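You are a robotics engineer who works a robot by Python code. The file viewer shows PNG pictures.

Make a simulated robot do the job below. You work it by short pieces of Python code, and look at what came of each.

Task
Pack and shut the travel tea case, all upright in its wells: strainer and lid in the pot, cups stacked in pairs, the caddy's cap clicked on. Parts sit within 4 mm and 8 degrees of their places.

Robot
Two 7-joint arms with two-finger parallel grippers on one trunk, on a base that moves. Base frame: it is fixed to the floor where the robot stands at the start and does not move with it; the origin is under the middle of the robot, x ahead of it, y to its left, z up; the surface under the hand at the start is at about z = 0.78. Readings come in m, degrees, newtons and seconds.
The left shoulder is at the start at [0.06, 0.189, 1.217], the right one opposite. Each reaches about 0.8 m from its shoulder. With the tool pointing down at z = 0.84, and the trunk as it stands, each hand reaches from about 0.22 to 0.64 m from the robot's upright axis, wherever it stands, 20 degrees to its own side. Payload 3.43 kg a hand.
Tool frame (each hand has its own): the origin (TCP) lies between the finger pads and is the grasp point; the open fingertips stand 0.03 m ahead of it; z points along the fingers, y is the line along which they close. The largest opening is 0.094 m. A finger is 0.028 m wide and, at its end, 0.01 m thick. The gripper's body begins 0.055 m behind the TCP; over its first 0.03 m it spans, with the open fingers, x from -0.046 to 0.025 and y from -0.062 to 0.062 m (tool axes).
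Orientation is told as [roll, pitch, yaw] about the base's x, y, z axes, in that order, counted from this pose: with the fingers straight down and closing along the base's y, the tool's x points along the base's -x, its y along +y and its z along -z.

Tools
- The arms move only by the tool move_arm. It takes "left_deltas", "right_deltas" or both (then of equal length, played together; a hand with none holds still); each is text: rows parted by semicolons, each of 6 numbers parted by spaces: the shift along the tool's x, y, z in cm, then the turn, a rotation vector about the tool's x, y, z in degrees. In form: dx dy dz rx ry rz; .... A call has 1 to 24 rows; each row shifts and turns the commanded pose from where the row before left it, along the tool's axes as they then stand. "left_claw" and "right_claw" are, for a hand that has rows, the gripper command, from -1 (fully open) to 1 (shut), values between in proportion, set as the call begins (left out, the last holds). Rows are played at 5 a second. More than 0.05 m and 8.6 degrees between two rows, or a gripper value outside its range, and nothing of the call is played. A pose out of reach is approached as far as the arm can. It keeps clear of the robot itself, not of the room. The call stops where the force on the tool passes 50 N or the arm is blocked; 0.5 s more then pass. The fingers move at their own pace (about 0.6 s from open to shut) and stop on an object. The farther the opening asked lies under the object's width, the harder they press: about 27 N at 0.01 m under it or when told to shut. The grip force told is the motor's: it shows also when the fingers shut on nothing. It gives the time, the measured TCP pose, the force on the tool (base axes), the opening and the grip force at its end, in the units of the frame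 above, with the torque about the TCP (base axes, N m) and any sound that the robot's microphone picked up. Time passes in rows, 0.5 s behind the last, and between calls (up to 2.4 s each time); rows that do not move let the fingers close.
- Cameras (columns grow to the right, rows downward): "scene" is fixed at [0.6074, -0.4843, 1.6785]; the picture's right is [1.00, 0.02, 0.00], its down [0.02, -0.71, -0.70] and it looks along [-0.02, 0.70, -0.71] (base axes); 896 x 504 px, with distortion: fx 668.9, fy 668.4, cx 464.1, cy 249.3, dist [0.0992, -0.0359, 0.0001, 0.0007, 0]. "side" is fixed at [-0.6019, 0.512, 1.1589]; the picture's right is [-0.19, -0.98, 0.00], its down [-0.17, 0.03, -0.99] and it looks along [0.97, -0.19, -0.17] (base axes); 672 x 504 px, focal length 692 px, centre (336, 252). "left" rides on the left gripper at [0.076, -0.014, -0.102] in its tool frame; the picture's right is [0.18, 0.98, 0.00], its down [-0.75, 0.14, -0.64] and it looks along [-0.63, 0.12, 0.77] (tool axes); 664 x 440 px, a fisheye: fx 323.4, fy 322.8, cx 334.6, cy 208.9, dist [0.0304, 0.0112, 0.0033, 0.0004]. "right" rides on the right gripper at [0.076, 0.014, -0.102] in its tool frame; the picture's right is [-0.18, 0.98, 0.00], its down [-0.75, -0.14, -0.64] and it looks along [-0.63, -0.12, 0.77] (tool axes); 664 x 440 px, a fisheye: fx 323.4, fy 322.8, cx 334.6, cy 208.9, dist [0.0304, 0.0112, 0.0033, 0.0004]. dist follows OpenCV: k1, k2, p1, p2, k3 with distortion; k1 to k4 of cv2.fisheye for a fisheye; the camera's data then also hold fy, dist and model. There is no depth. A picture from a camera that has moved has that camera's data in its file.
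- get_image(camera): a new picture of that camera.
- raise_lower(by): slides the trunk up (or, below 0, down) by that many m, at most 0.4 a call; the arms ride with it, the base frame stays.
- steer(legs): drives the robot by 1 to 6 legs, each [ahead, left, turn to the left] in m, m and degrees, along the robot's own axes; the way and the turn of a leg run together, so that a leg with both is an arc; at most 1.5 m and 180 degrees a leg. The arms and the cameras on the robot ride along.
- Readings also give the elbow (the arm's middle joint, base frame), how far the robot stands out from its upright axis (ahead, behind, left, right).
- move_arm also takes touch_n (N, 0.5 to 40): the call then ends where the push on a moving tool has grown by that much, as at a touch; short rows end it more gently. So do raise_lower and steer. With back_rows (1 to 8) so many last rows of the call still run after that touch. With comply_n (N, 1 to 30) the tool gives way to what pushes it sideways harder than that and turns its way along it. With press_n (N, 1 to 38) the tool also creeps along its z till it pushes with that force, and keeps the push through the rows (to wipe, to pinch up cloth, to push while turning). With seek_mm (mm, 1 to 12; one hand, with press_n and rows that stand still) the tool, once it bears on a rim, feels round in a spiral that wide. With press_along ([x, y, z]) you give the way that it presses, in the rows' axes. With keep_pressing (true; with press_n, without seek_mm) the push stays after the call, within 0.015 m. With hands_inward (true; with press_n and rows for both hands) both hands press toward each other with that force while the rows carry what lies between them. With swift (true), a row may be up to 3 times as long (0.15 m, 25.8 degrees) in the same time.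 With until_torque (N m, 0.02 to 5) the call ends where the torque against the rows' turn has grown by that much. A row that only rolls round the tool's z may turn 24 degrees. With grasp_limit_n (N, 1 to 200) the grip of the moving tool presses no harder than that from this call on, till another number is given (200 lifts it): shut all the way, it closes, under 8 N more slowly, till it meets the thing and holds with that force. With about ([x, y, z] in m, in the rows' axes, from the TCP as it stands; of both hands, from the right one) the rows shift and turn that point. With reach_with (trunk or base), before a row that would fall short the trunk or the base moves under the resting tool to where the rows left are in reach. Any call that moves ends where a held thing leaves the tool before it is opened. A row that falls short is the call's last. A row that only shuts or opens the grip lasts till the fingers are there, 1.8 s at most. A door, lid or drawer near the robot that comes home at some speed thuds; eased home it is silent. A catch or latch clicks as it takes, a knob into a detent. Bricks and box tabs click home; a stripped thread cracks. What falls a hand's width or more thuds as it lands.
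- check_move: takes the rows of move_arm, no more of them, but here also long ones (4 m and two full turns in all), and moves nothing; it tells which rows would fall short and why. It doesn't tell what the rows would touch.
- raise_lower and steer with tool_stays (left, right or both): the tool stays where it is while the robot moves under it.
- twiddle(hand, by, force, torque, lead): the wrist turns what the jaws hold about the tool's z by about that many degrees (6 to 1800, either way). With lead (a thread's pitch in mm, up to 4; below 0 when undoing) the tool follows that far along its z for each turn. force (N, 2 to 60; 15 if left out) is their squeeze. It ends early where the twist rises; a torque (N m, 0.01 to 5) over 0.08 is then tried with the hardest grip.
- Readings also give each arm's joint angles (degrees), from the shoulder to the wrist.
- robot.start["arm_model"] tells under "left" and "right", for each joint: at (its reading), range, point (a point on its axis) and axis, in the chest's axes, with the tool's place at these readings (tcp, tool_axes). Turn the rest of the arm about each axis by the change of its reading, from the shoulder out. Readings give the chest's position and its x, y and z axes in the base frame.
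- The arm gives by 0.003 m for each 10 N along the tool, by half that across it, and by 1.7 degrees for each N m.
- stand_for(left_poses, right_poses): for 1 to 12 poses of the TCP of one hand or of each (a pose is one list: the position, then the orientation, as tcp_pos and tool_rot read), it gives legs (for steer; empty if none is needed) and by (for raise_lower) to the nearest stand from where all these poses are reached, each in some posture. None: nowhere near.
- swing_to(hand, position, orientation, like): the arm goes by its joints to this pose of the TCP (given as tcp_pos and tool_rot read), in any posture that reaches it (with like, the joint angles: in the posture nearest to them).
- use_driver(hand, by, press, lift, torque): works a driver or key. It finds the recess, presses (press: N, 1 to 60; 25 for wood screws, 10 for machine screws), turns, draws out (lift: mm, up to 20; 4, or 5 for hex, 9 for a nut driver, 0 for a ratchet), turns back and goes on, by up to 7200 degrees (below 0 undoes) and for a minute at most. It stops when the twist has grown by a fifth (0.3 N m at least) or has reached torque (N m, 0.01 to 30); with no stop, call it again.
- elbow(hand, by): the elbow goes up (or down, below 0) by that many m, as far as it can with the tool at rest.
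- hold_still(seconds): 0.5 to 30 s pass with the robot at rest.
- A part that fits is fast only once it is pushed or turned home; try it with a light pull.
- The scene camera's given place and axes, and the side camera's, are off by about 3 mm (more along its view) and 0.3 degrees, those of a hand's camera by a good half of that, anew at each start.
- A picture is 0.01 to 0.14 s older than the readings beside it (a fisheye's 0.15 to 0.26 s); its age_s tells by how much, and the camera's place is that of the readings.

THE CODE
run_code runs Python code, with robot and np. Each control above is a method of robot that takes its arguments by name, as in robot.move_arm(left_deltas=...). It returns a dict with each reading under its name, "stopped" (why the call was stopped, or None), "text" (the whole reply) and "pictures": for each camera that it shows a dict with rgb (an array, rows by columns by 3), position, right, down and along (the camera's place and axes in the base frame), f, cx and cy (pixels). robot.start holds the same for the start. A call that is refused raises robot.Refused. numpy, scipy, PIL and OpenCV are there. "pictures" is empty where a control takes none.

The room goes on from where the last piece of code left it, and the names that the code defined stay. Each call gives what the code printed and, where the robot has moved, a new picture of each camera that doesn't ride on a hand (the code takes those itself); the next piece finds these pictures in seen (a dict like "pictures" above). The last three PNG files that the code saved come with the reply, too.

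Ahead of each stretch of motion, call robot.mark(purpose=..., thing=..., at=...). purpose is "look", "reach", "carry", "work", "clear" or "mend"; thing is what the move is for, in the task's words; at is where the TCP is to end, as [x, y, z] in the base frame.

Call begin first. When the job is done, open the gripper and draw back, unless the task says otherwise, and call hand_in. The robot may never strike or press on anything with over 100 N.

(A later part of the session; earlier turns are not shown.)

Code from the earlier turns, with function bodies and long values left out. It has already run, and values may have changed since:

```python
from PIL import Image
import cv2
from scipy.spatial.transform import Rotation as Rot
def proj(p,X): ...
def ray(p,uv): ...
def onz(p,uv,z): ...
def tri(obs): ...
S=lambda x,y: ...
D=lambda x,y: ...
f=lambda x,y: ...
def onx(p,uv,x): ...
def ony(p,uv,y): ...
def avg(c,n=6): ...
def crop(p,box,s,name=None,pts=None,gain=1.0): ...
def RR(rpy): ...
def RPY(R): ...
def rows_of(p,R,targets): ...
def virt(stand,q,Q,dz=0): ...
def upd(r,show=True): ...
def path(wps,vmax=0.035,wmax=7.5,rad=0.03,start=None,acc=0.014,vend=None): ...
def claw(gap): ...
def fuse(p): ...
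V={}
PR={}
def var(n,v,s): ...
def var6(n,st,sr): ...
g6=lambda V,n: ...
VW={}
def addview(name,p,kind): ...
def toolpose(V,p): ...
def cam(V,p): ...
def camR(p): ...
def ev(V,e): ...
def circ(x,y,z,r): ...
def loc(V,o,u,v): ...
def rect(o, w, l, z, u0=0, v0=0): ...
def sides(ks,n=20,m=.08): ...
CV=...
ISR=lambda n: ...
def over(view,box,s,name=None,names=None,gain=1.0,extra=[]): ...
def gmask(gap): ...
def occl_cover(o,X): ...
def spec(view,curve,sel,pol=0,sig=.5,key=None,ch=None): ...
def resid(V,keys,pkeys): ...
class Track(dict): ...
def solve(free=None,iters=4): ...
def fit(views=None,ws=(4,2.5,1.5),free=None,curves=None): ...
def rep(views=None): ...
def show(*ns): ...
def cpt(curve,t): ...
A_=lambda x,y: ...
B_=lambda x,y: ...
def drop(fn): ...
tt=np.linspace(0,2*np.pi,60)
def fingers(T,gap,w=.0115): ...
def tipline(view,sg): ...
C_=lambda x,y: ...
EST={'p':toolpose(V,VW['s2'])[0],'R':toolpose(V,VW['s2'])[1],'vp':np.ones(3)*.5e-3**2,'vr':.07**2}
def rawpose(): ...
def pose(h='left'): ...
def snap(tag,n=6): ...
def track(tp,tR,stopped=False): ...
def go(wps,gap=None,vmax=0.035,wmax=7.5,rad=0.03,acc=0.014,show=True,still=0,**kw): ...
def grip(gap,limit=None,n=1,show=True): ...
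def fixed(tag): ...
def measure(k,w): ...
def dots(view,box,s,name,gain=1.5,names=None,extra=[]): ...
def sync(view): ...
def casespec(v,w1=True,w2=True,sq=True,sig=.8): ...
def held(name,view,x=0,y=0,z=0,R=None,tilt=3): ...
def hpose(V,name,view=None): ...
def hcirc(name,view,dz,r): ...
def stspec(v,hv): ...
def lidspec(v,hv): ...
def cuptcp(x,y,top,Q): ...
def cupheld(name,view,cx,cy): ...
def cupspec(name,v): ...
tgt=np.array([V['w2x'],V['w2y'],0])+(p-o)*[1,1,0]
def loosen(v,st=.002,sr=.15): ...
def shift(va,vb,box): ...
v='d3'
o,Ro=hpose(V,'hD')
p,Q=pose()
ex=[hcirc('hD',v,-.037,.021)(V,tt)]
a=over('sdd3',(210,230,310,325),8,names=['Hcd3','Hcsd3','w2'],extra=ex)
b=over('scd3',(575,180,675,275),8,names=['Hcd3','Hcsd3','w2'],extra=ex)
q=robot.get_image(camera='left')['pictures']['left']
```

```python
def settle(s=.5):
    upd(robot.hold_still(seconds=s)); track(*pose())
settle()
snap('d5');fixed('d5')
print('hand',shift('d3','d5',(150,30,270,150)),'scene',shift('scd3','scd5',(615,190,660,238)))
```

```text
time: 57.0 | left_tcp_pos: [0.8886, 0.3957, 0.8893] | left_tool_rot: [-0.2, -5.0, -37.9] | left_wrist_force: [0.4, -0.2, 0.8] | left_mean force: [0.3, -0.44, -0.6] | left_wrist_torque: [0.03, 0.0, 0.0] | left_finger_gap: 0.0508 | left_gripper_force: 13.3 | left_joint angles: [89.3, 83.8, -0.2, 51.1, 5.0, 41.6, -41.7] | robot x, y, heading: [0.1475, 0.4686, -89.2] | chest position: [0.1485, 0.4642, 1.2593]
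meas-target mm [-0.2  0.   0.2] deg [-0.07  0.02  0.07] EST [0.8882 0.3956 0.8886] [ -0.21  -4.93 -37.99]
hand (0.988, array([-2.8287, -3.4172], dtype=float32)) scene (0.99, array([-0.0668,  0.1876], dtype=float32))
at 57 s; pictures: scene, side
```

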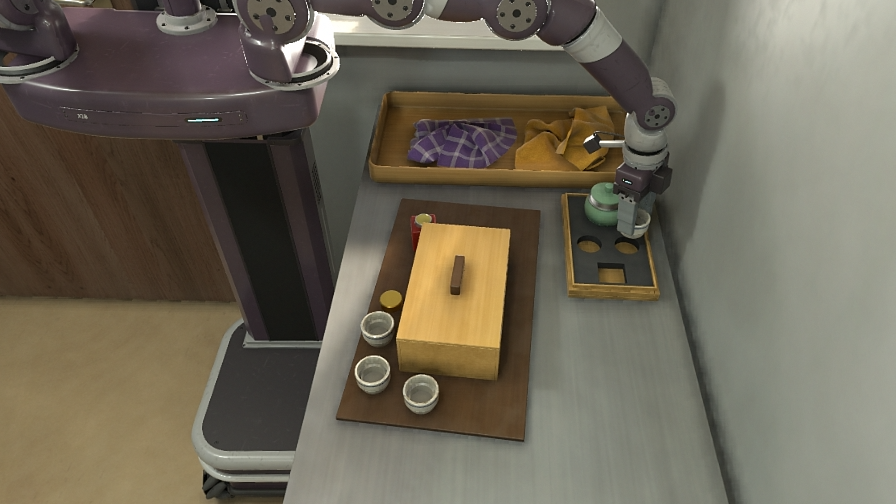

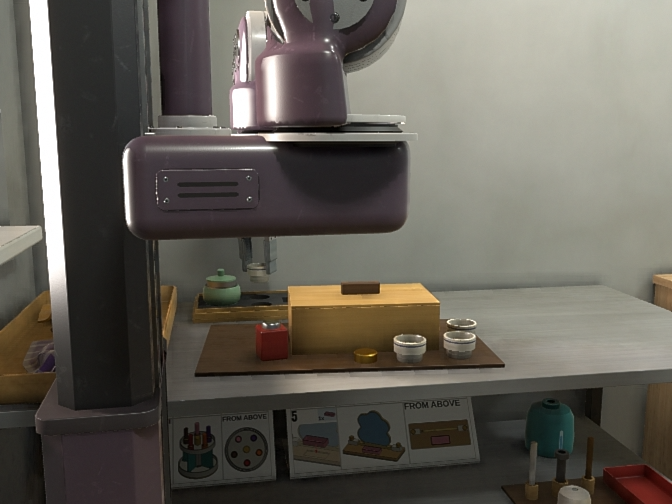

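```python
v='d5';loosen(v,.001,.1);cupspec('hD',v)
spec(v,'w2',('near',60),1,.8,ch=(-1,0,1));spec(v,'w1',('t',3.9,5.6,10),1,.8);spec(v,'sq',('s',[0,3],8),1,.8);spec(v,'sq',('s',[1],8),-1,.8)
spec('scd5','Hcd5',('t',0.1,0.9,6),-1,.6)
fit(views=[v,'scd5'],ws=(4,2.5,1.5)); rep([v,'scd5']); show('m_','hd5_','hDx','hDy','hDz','hDra','hDpa','w2x','w2y','fz','flz')
sync(v); o,Ro=hpose(V,'hD'); p,Q=pose(); print(o,Ro[:,2],p)
cuph=V['cupz']-V['mtz']
d=np.array([V['w2x']-o[0],V['w2y']-o[1],0]); zf=p[2]-(o[2]-cuph-V['flz']); print('d',d,'expected',zf)
assert np.abs(d).max()<.004
r=go([(p+d+[0,0,-.018],None),([*(p+d)[:2],zf-.004],None)],vmax=.005,acc=.002,touch_n=3)
snap('d6');fixed('d6')
def look(tag,gain=1.4):
    a=crop(VW['sd'+tag],(200,235,300,330),8);b=crop(VW['sc'+tag],(560,185,670,295),7)[:760];Image.fromarray(np.hstack([a,b])).save('b.png')
    crop(VW[tag],(100,0,560,260),3,'a.png',gain=gain)
look('d6')
```

```text
d5/Hcd5 n8 m-0.01 s0.28; d5/Hcsd5 n3 m0.21 s0.14; d5/Hcsd5 n3 m0.17 s0.53; d5/w2 n10 m0.09 s0.43; d5/w1 n7 m-0.19 s0.05; d5/sq n16 m0.12 s0.08; d5/sq n8 m-0.02 s0.08; scd5/Hcd5 n6 m0.04 s0.26
m_[-1.14  1.8  -1.02 -0.18 -0.07 -0.01] hd5_[-0.72 -0.2   0.01 -0.02  0.    0.01] hDx=-1.3(0.5) hDy=0.1(0.3) hDz=17.3(0.7) hDra=0.1(0.9) hDpa=-0.2(0.9) w2x=887.7(0.4) w2y=394.2(0.3) fz=800.9(0.6) flz=786.2(0.7)
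[0.8897 0.3937 0.8714] [-0.0003  0.0073  1.    ] [0.8875 0.3954 0.8886]
d [-0.002   0.0005  0.    ] expected 0.8406812270686986
time: 60.2 | left_tcp_pos: [0.8856, 0.3964, 0.8385] | left_tool_rot: [-0.3, -5.0, -37.9] | left_wrist_force: [0.5, -0.8, 0.1] | left_wrist_torque: [-0.01, -0.01, 0.01] | left_finger_gap: 0.0508 | left_gripper_force: 13.0 | left_joint angles: [89.3, 94.5, -2.0, 41.2, 5.0, 42.5, -41.6] | left joints allow a turn about the tool's z of: [130.0, -210.0] | robot x, y, heading: [0.1475, 0.4686, -89.2] | chest position: [0.1483, 0.4641, 1.2593] | stopped in row 13 (left hand): the force on the tool changed by as much as was asked; the commanded pose now lies on the row's line, as far along as the tool got
STOPPED stopped in row 13 (left hand): the force on the tool changed by as much as was asked; the commanded pose now lies on the row's line, as far along as the tool got
meas-target mm [0.  0.4 2.1] deg [-0.1  -0.04 -0.  ] EST [0.8855 0.3961 0.8387] [ -0.27  -5.   -37.98]
at 60 s; pictures: scene, side, b.png, a.png
```

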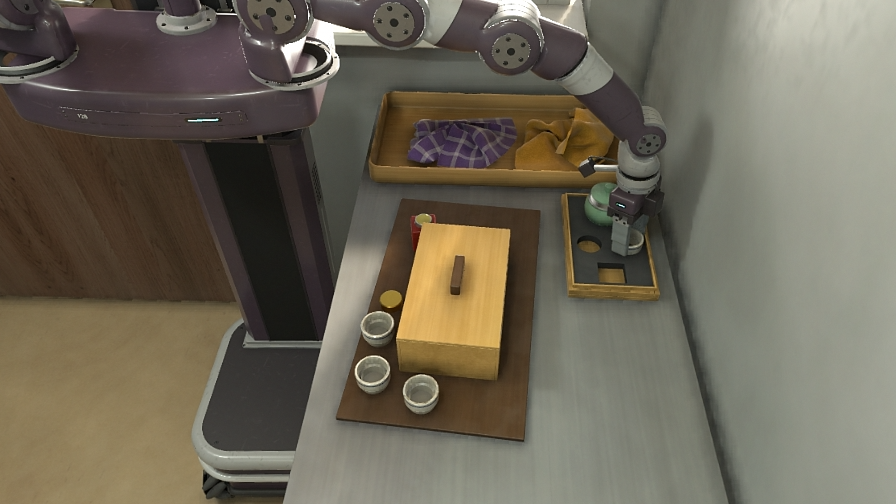

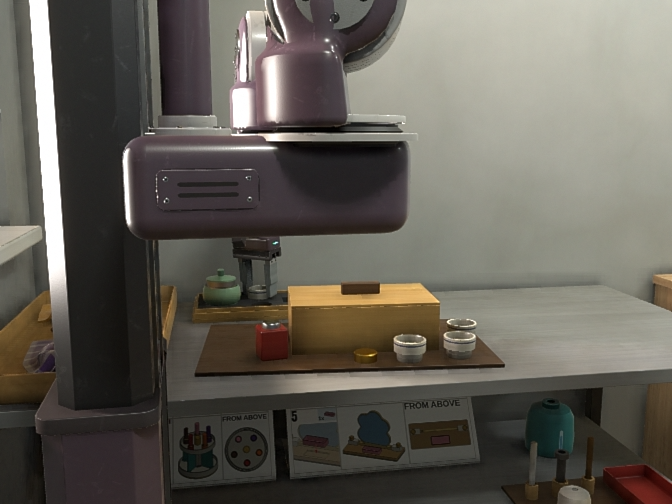

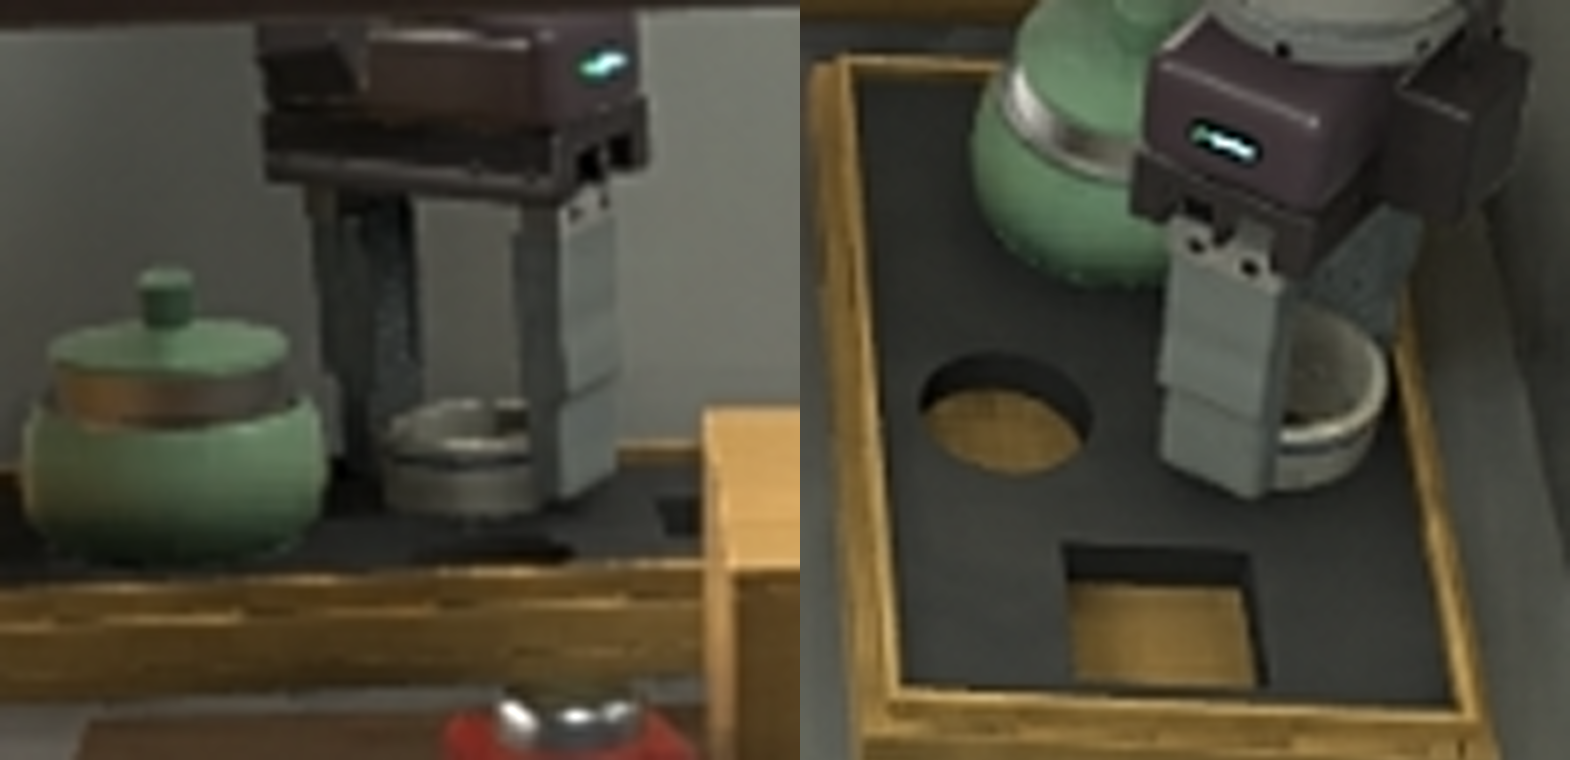

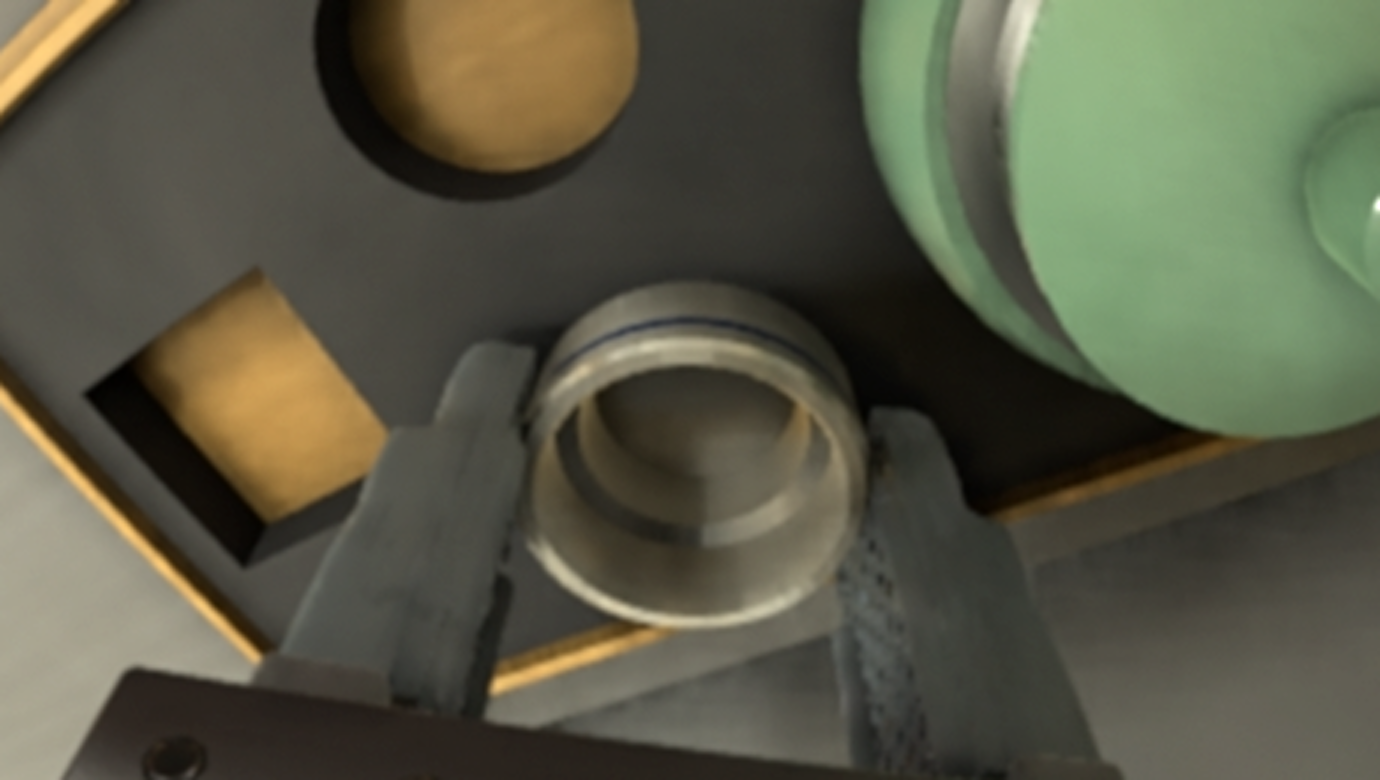

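```python
p,Q=pose()
robot.mark(purpose='clear',thing='cup',at=[p[0],p[1],0.93])
grip(0.068)
snap('d7')
QC=RR([0,-5,-70]); g=cuptcp(V['Cx'],V['Cy'],V['cupz']+.002,QC)
robot.mark(purpose='reach',thing='cup',at=list(g))
go([([p[0],p[1],0.925],None),([g[0],g[1],0.94],QC),(g,None)],rad=.035,vmax=.04,still=1)
snap('c1');fixed('c1')
over('c1',(100,0,560,260),3,'a.png',gain=1.2,names=['cupC','cupB','cover','mat'])
a=crop(VW['sdc1'],(200,250,300,325),8);b=crop(VW['scc1'],(565,190,665,265),8);Image.fromarray(np.hstack([a,b])).save('b.png')
```

```text
time: 60.8 | left_tcp_pos: [0.8859, 0.3944, 0.8386] | left_tool_rot: [-0.3, -4.9, -37.9] | left_wrist_force: [0.9, -0.2, 0.6] | left_mean force: [0.34, 0.01, 0.67] | left_wrist_torque: [0.04, 0.03, -0.01] | left_finger_gap: 0.0678 | left_gripper_force: 0.1 | left_joint angles: [89.2, 94.6, -2.0, 41.1, 4.8, 42.6, -41.4] | left joints allow a turn about the tool's z of: [130.0, -210.0] | robot x, y, heading: [0.1475, 0.4686, -89.2] | chest position: [0.1485, 0.4642, 1.2593]
meas-target mm [ 0.4 -1.2 -1. ] deg [ 0.03  0.06 -0.01] EST [0.8857 0.3956 0.8382] [ -0.28  -4.97 -37.99]
time: 65.7 | left_tcp_pos: [0.5295, 0.064, 0.8385] | left_tool_rot: [0.2, -4.7, -69.8] | left_wrist_force: [-0.4, 1.1, 0.1] | left_wrist_torque: [-0.02, -0.01, 0.01] | left_finger_gap: 0.0678 | left_gripper_force: 0.0 | left_joint angles: [29.2, 63.6, 22.5, 85.7, 11.1, 3.5, -20.8] | left joints allow a turn about the tool's z of: [160.0, -310.0] | robot x, y, heading: [0.1475, 0.4686, -89.2] | chest position: [0.1467, 0.4619, 1.26]
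meas-target mm [-2.5 -0.3 -1.4] deg [ 0.34 -0.1   0.18] EST [0.5295 0.0646 0.8385] [  0.2   -4.73 -69.85]
at 66 s; pictures: scene, side, a.png, b.png
```

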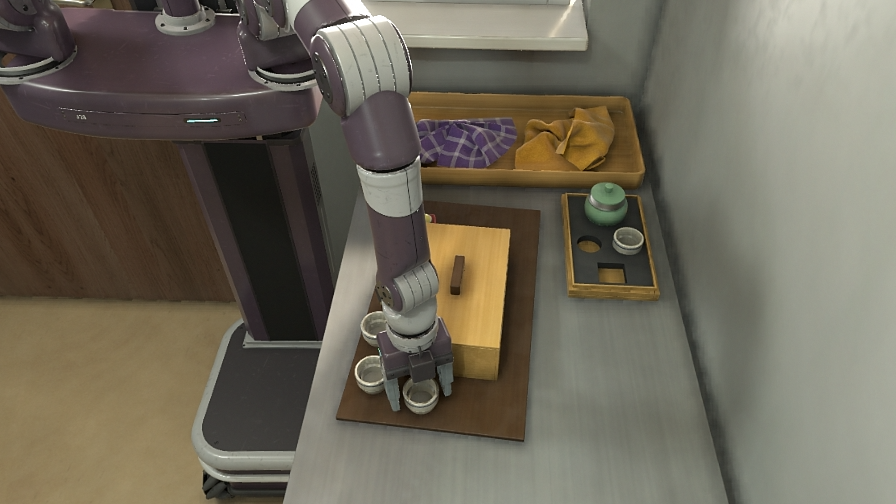

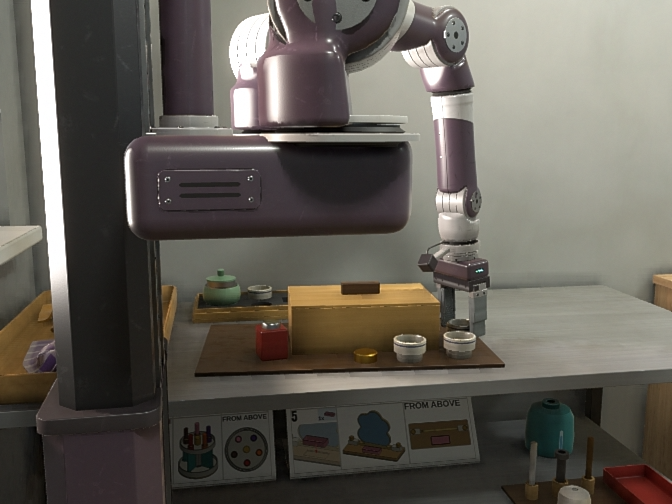

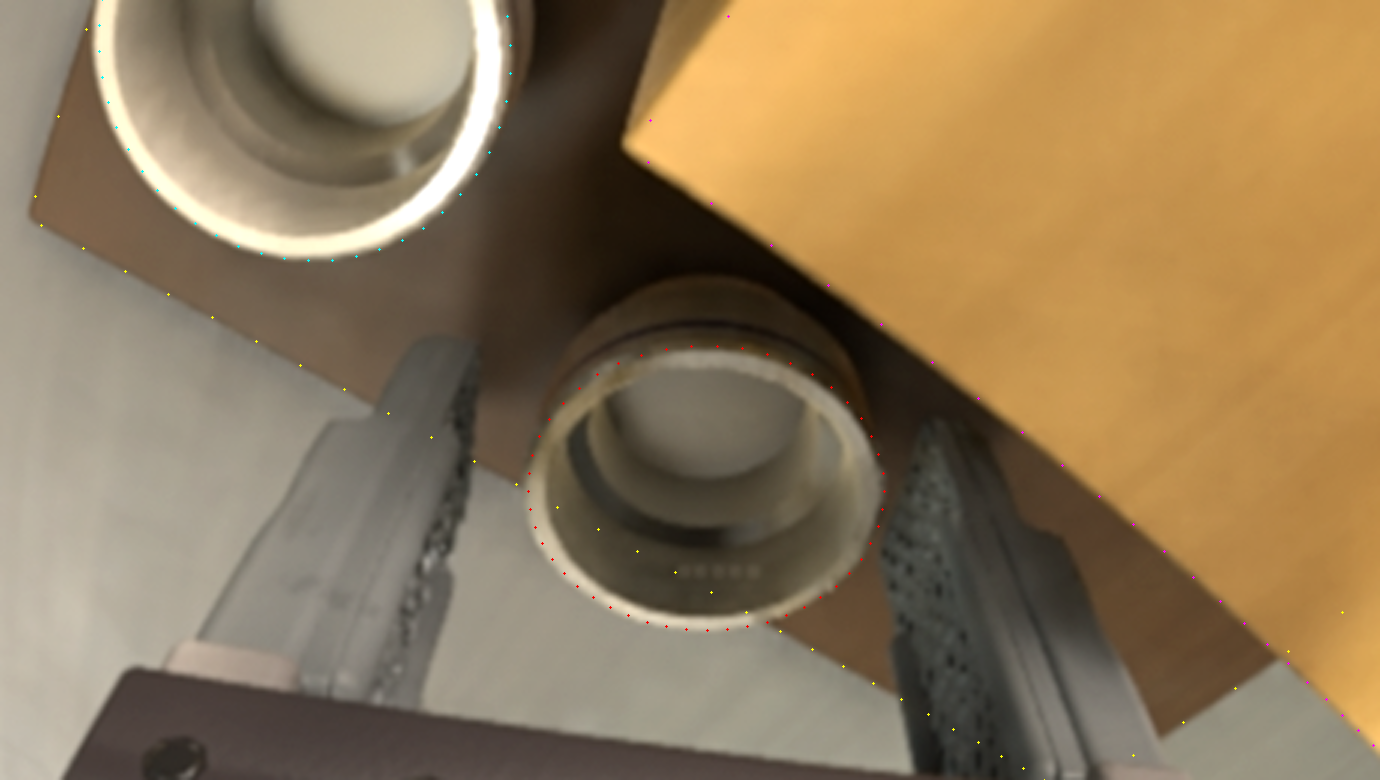

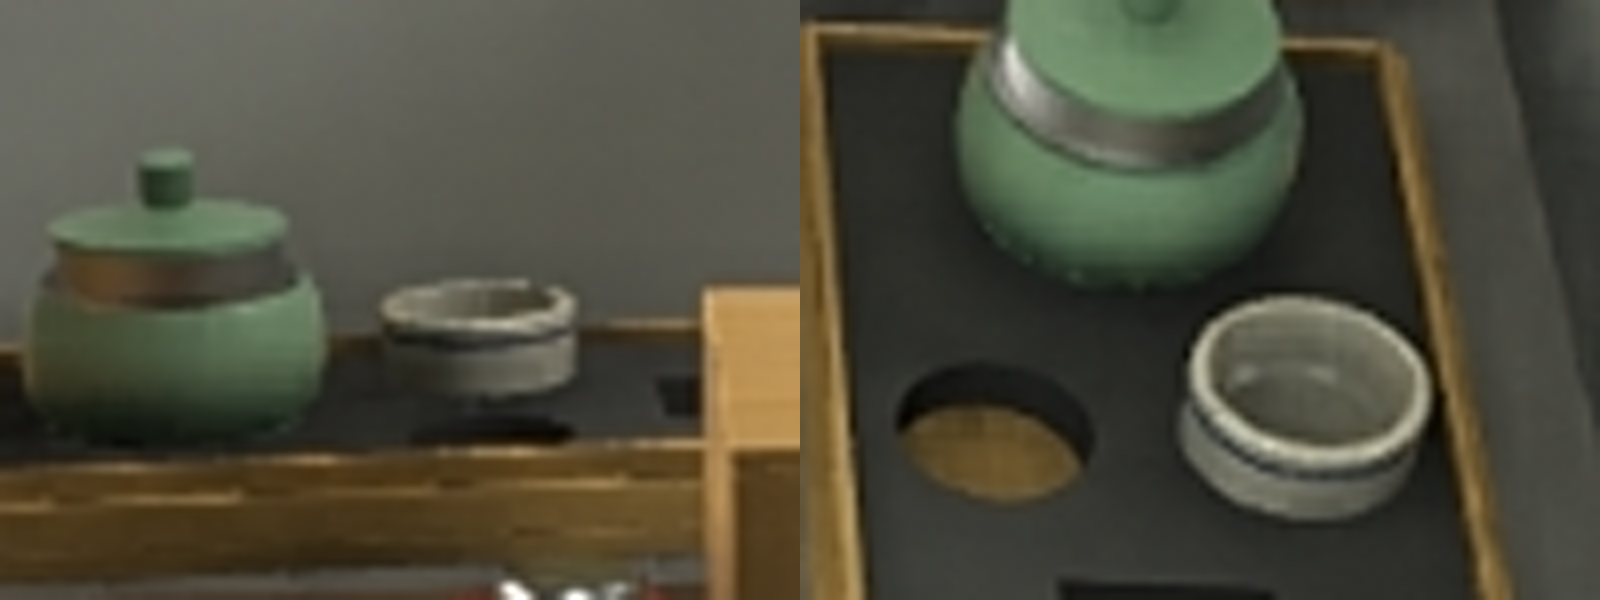

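```python
def placedcup(name,x,y,z,hv,fv):
    for n,val in zip('xyz',(x,y,z)): var(name+n,val,.003)
    CV['cup'+name]=circ(name+'x',name+'y',name+'z','cupr');CV['cups'+name]=circ(name+'x',name+'y',lambda V:V[name+'z']+V['cupsz'],'cupr')
    spec(hv,'cup'+name,('far',70),-1,.8);spec(hv,'cups'+name,('arc',120,156),-1,.8);spec(hv,'cups'+name,('arc',204,240),-1,.8)
    spec('sc'+fv,'cup'+name,('far',70),-1,.5);spec('sc'+fv,'cups'+name,('near',70),-1,.7)
placedcup('D2',V['w2x'],V['w2y'],V['cupz'],'d7','c1')
spec('d7','w1',('t',3.9,5.6,10),1,.8);spec('d7','sq',('s',[3],8),1,.8);spec('d7','sq',('s',[1],8),-1,.8);spec('d7','sq',('t',.1,.5,6),1,.8)
spec('c1','cupC',('far',80),-1,.8);spec('c1','cupB',('far',80),-1,1.5)
fit(views=['d7','scc1','c1'],ws=(4,2.5,1.5)); rep(['d7','scc1','c1']); show('D2x','D2y','D2z','cupz','hd7_','hc1_'); sync('c1')
grip(0,limit=15)
snap('c2')
cupheld('hC','c2',V['Cx'],V['Cy']);V['hCy']=0;cupspec('hC','c2')
fit(views=['c2'],ws=(6,3,1.5)); rep(['c2']); show('hCx','hCy','hCz','hCra','hCpa')
dots('c2',(200,40,460,250),4,'b.png')
def aim(name,x,y,yaw):
    p,Q=pose(); o,_=hpose(V,name); Z=Rot.from_euler('z',yaw-RPY(Q)[2],degrees=True).as_matrix()
    return (np.array([x,y,0])+Z@(p-o))[:2],Z@Q
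p,Q=pose(); tgt,Q2=aim('hC',V['D2x'],V['D2y'],-40)
assert abs(V['hCx'])<.005
robot.mark(purpose='carry',thing='cup',at=[tgt[0],tgt[1],0.86])
go([([p[0],p[1],0.955],None),([0.76,0.27,0.945],None),([tgt[0],tgt[1],0.905],Q2)][::1] if False else [([p[0],p[1],0.96],None),([tgt[0]-.002,tgt[1],0.935],Q2),([tgt[0]-.002,tgt[1],0.903],None)],rad=.035,vmax=.04,still=2)
snap('c3');fixed('c3');cupspec('hC','c3')
over('c3',(100,0,560,260),3,'a.png',names=['Hcc3','Hcsc3','w1','cupD2','cupsD2','sq','bin_top'],gain=1.4);
```

```text
d7/cupD2 n11 m0.09 s0.22; d7/cupsD2 n3 m0.06 s0.07; d7/cupsD2 n3 m0.25 s0.17; scc1/cupD2 n11 m0.02 s0.09; scc1/cupsD2 n11 m0.01 s0.13; d7/w1 n10 m0.06 s0.06; d7/sq n7 m-0.19 s0.03; d7/sq n4 m-0.11 s0.04; c1/cupC n12 m-0.10 s0.18; c1/cupB n10 m0.09 s0.20
D2x=887.5(0.4) D2y=394.2(0.3) D2z=821.5(0.6) cupz=821.7(0.6) hd7_[-0.35 -0.1  -0.22  0.02  0.    0.01] hc1_[ 0.44 -0.13 -0.09  0.   -0.    0.01]
time: 66.9 | left_tcp_pos: [0.5306, 0.0644, 0.8393] | left_tool_rot: [0.1, -4.9, -69.8] | left_wrist_force: [-0.9, -0.8, 2.0] | left_mean force: [-0.35, 0.3, 0.43] | left_wrist_torque: [-0.05, 0.02, -0.04] | left_finger_gap: 0.052 | left_gripper_force: 12.8 | left_joint angles: [29.3, 62.8, 24.1, 84.7, 13.1, 3.4, -22.9] | left joints allow a turn about the tool's z of: [160.0, -310.0] | robot x, y, heading: [0.1475, 0.4686, -89.2] | chest position: [0.1463, 0.4622, 1.26]
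meas-target mm [0.8 0.  0.7] deg [-0.26 -0.   -0.  ] EST [0.5304 0.0645 0.8388] [  0.16  -4.85 -69.84]
c2/Hcc2 n8 m0.00 s0.15; c2/Hcsc2 n3 m0.39 s0.48
hCx=-0.9(0.6) hCy=0.2(0.4) hCz=17.3(0.7) hCra=0.1(1.0) hCpa=-0.2(0.9)
time: 71.8 | left_tcp_pos: [0.8858, 0.3948, 0.9034] | left_tool_rot: [0.0, -4.9, -40.0] | left_wrist_force: [-1.0, 0.1, -0.9] | left_mean force: [-0.15, -0.07, -0.44] | left_wrist_torque: [0.03, -0.02, -0.01] | left_finger_gap: 0.0517 | left_gripper_force: 15.7 | left_joint angles: [89.2, 80.8, 1.2, 52.8, 4.8, 41.5, -43.5] | left joints allow a turn about the tool's z of: [120.0, -210.0] | robot x, y, heading: [0.1475, 0.4686, -89.2] | chest position: [0.1487, 0.4633, 1.2607]
meas-target mm [ 2.4 -0.7 -0.1] deg [-0.13  0.08 -0.06] EST [0.8858 0.395  0.9029] [  0.03  -4.87 -40.03]
at 72 s; pictures: scene, side, b.png, a.png
```

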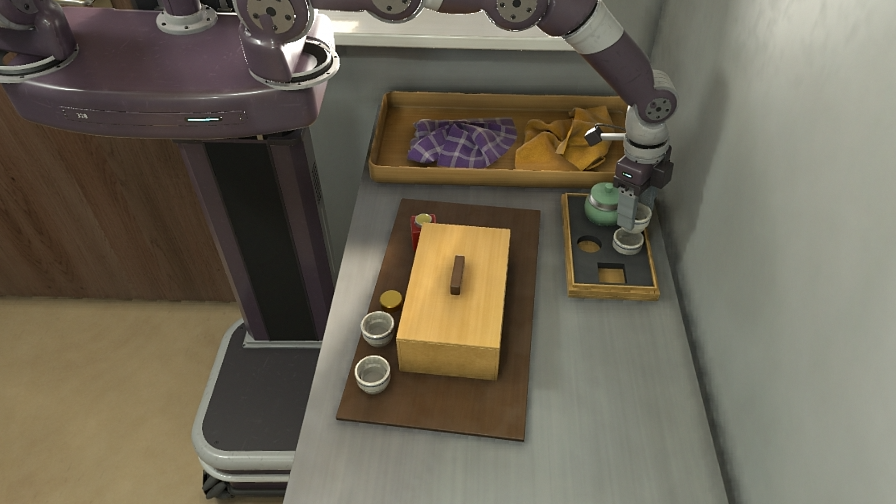

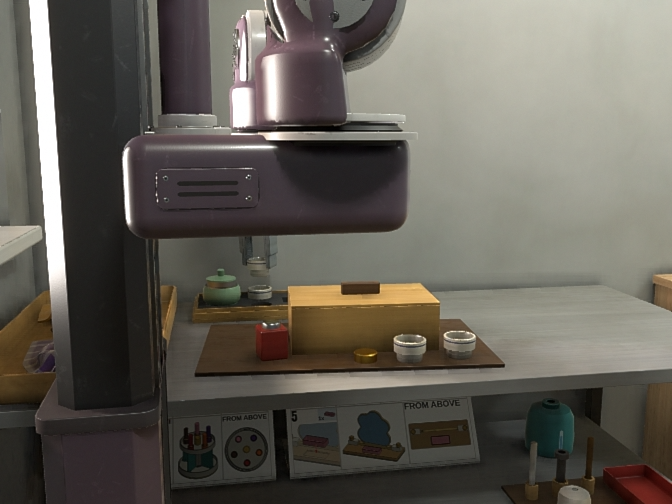

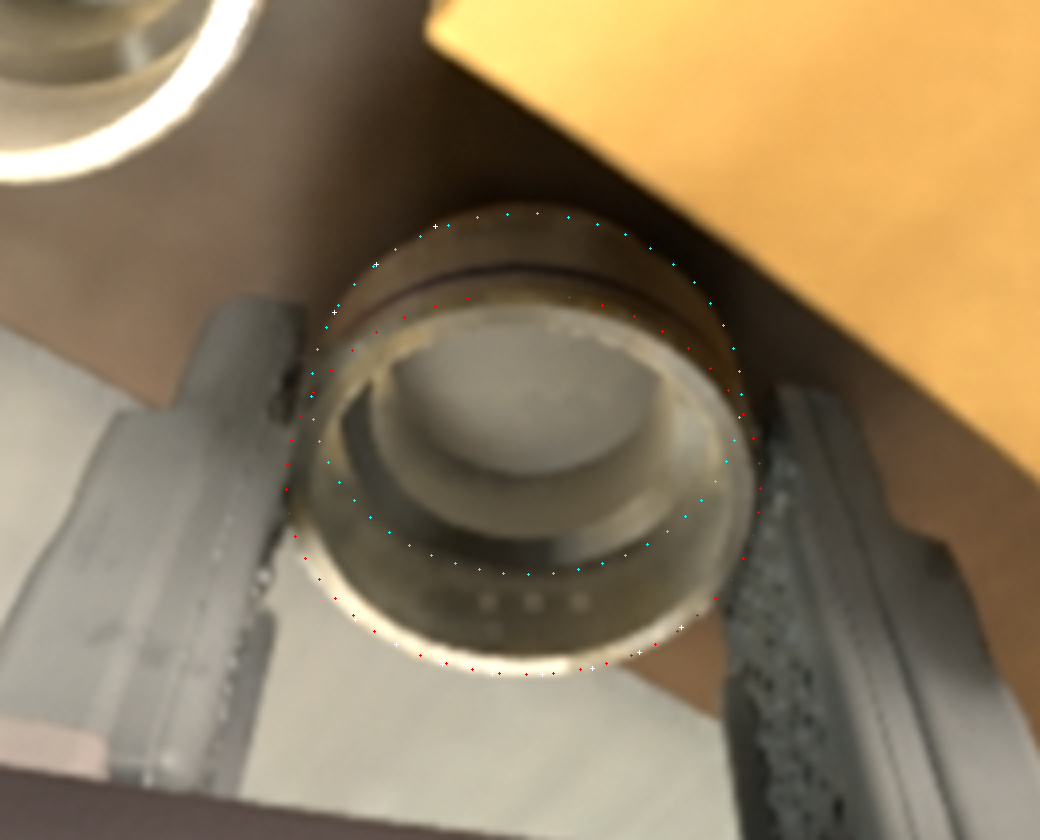

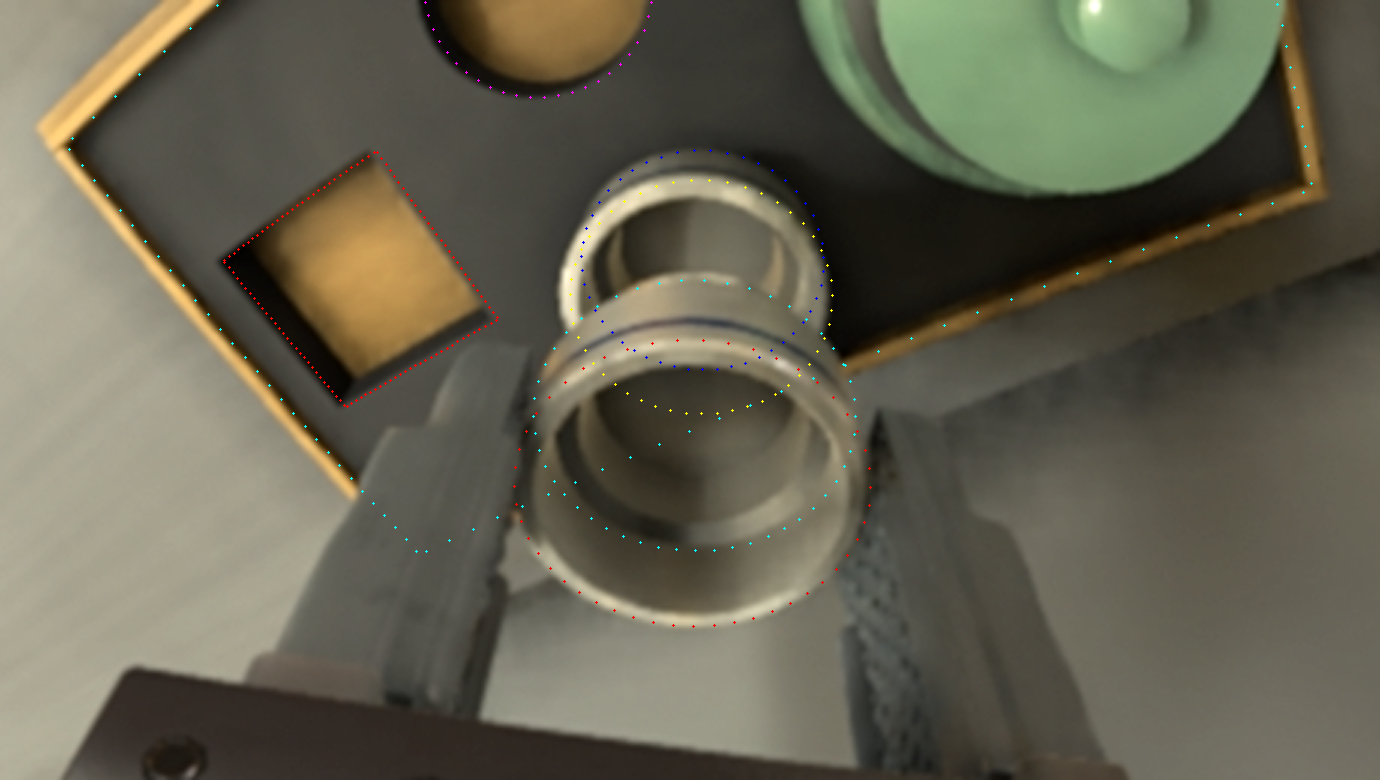

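```python
v='c3';loosen(v,.001,.1)
spec(v,'w1',('t',3.9,5.9,10),1,.8);spec(v,'sq',('s',[0,3],8),1,.8);spec(v,'sq',('s',[1],8),-1,.8);spec(v,'cupsD2',('near',45),-1,1)
spec('scc3','Hcc3',('t',0.1,0.9,6),-1,.6)
fit(views=[v,'scc3'],ws=(3,2,1.5)); rep([v,'scc3']); show('hc3_','hCx','hCy','hCz','hCra','hCpa','D2x','D2y','D2z')
sync(v); o,Ro=hpose(V,'hC'); p,Q=pose(); print(o,Ro[:,2],p)
d=np.array([V['D2x']-o[0],V['D2y']-o[1],0]); zf=p[2]-(o[2]-.022-V['D2z']); print('d',d,'expected',zf)
assert np.abs(d).max()<.004
r=go([(p+d+[0,0,-.015],None),([*(p+d)[:2],zf-.005],None)],vmax=.005,acc=.002,touch_n=3)
snap('c4');fixed('c4');look('c4')
```

```text
c3/Hcc3 n8 m0.04 s0.16; c3/Hcsc3 n1 m-0.13 s0.00; c3/Hcsc3 n2 m-0.07 s0.40; c3/w1 n8 m-0.05 s0.09; c3/sq n16 m0.07 s0.06; c3/sq n8 m0.00 s0.12; c3/cupsD2 n7 m0.10 s0.19; scc3/Hcc3 n6 m0.12 s0.34
hc3_[ 0.78  0.71 -1.05  0.01 -0.02  0.01] hCx=-1.2(0.5) hCy=0.1(0.4) hCz=17.6(0.6) hCra=0.1(0.9) hCpa=-0.4(0.9) D2x=887.4(0.4) D2y=394.1(0.3) D2z=821.7(0.6)
[0.8887 0.3941 0.8844] [-0.0032  0.0085  1.    ] [0.8866 0.3957 0.9019]
d [-0.0013  0.      0.    ] expected 0.8611814042594499
time: 74.9 | left_tcp_pos: [0.8864, 0.3954, 0.8603] | left_tool_rot: [0.2, -5.1, -40.1] | left_wrist_force: [-0.2, -0.5, 0.6] | left_wrist_torque: [0.0, -0.02, 0.01] | left_finger_gap: 0.0517 | left_gripper_force: 15.6 | left_joint angles: [89.2, 88.8, 0.4, 45.9, 4.8, 40.9, -43.6] | left joints allow a turn about the tool's z of: [120.0, -210.0] | robot x, y, heading: [0.1475, 0.4686, -89.2] | chest position: [0.1485, 0.4633, 1.2607] | stopped in row 12 (left hand): the force on the tool changed by as much as was asked; the commanded pose now lies on the row's line, as far along as the tool got
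STOPPED stopped in row 12 (left hand): the force on the tool changed by as much as was asked; the commanded pose now lies on the row's line, as far along as the tool got
meas-target mm [-0.2 -0.6  3.5] deg [-0.03 -0.28 -0.09] EST [0.8852 0.3954 0.8597] [  0.17  -5.05 -40.1 ]
at 75 s; pictures: scene, side, b.png, a.png
```

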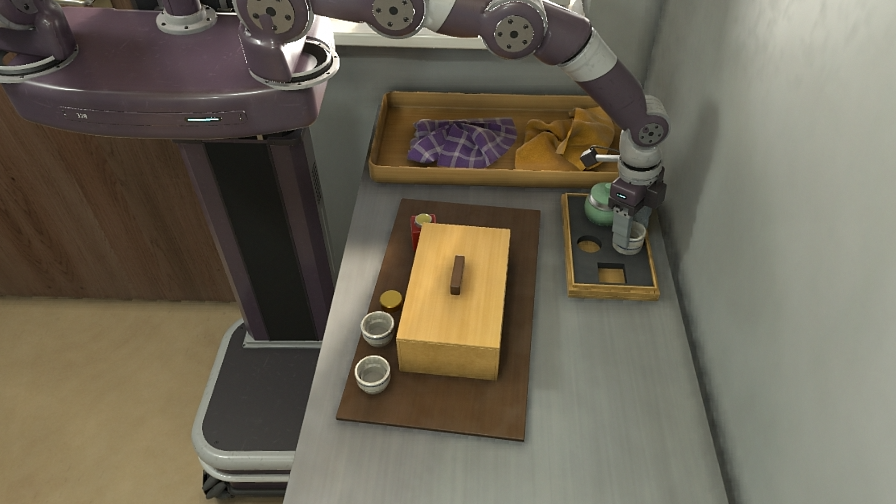

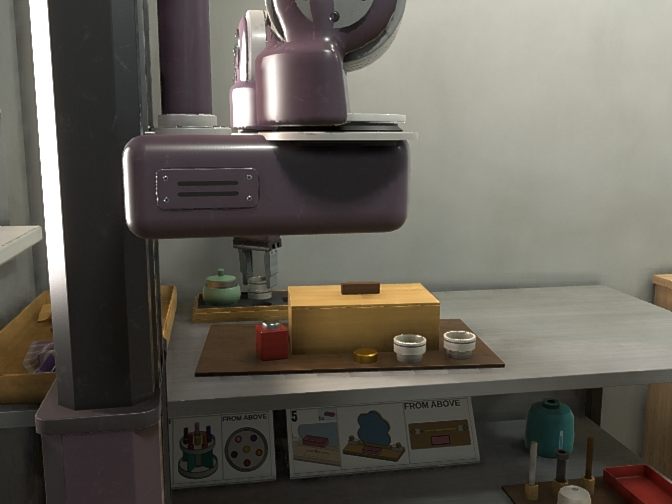

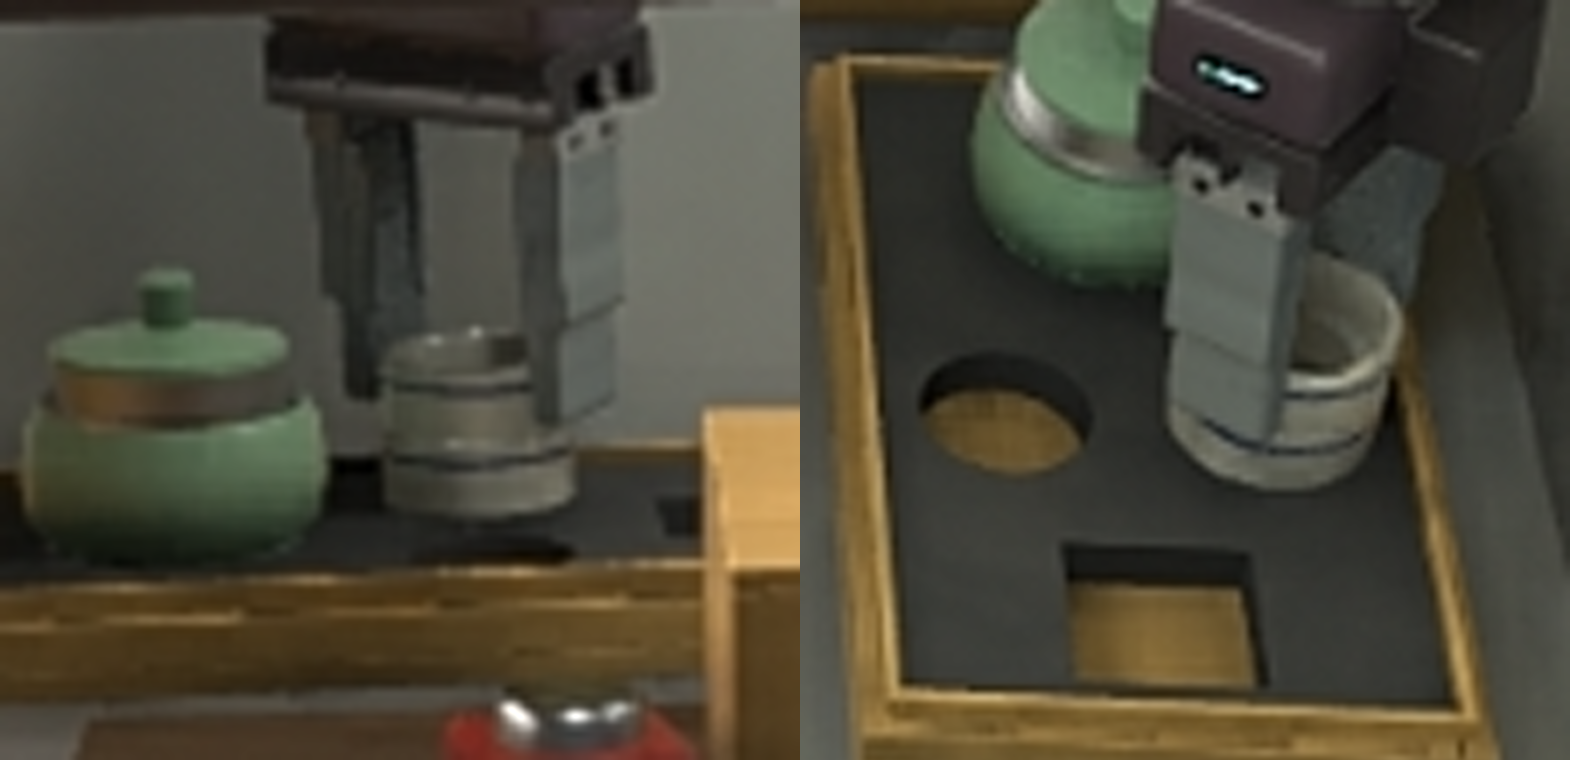

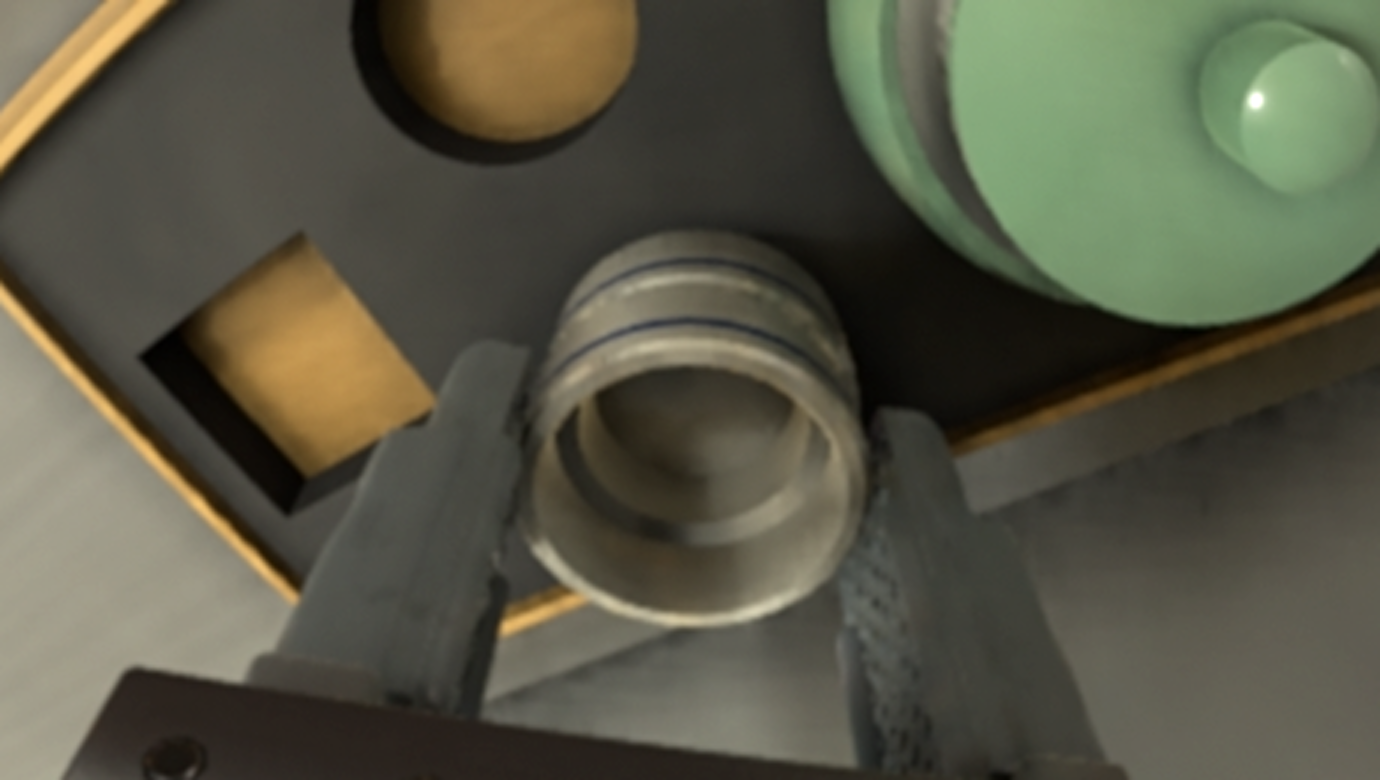

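```python
p,Q=pose()
robot.mark(purpose='clear',thing='cup',at=[p[0],p[1],0.94])
grip(0.068)
snap('c5')
QB=RR([0,0,30]); g=cuptcp(V['Bx']+.0015,V['By'],V['cupz']+.003,QB)
robot.mark(purpose='reach',thing='cup',at=list(g))
m=(p+g)/2
go([([p[0],p[1],0.94],None),([m[0],m[1],0.948],RR([0,0,-5])),([g[0],g[1],0.945],QB),(g,None)],rad=.04,vmax=.042,still=1)
snap('b1');fixed('b1')
over('b1',(100,0,560,260),3,'a.png',gain=1.2,names=['cupA','cupB','cover','mat'])
a=crop(VW['sdb1'],(200,250,300,325),8);b=crop(VW['scb1'],(565,190,665,265),8);Image.fromarray(np.hstack([a,b])).save('b.png')
```

```text
time: 75.4 | left_tcp_pos: [0.8858, 0.3937, 0.8595] | left_tool_rot: [0.2, -5.0, -40.1] | left_wrist_force: [-0.1, 0.1, -0.5] | left_mean force: [-0.18, 0.14, 0.17] | left_wrist_torque: [0.03, -0.05, 0.02] | left_finger_gap: 0.0679 | left_gripper_force: 0.0 | left_joint angles: [89.1, 88.9, 0.3, 45.8, 4.7, 41.0, -43.4] | left joints allow a turn about the tool's z of: [120.0, -210.0] | robot x, y, heading: [0.1475, 0.4686, -89.2] | chest position: [0.1487, 0.4632, 1.2607]
meas-target mm [-0.1 -1.6 -0.8] deg [ 0.05  0.05 -0.03] EST [0.8852 0.3948 0.8593] [  0.17  -5.02 -40.12]
time: 80.5 | left_tcp_pos: [0.4583, 0.0956, 0.8414] | left_tool_rot: [0.0, 0.0, 29.9] | left_wrist_force: [-0.5, 0.1, 0.7] | left_wrist_torque: [0.05, 0.01, 0.0] | left_finger_gap: 0.0679 | left_gripper_force: 0.1 | left_joint angles: [20.8, 58.9, 27.8, 92.9, 8.2, 0.4, 90.0] | left joints allow a turn about the tool's z of: [360.0, -230.0] | robot x, y, heading: [0.1475, 0.4686, -89.2] | chest position: [0.1465, 0.4623, 1.261]
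meas-target mm [-0.6 -0.5  0.6] deg [ 0.04  0.02 -0.2 ] EST [0.458  0.0953 0.8414] [ 0.04  0.   29.83]
at 80 s; pictures: scene, side, a.png, b.png
```

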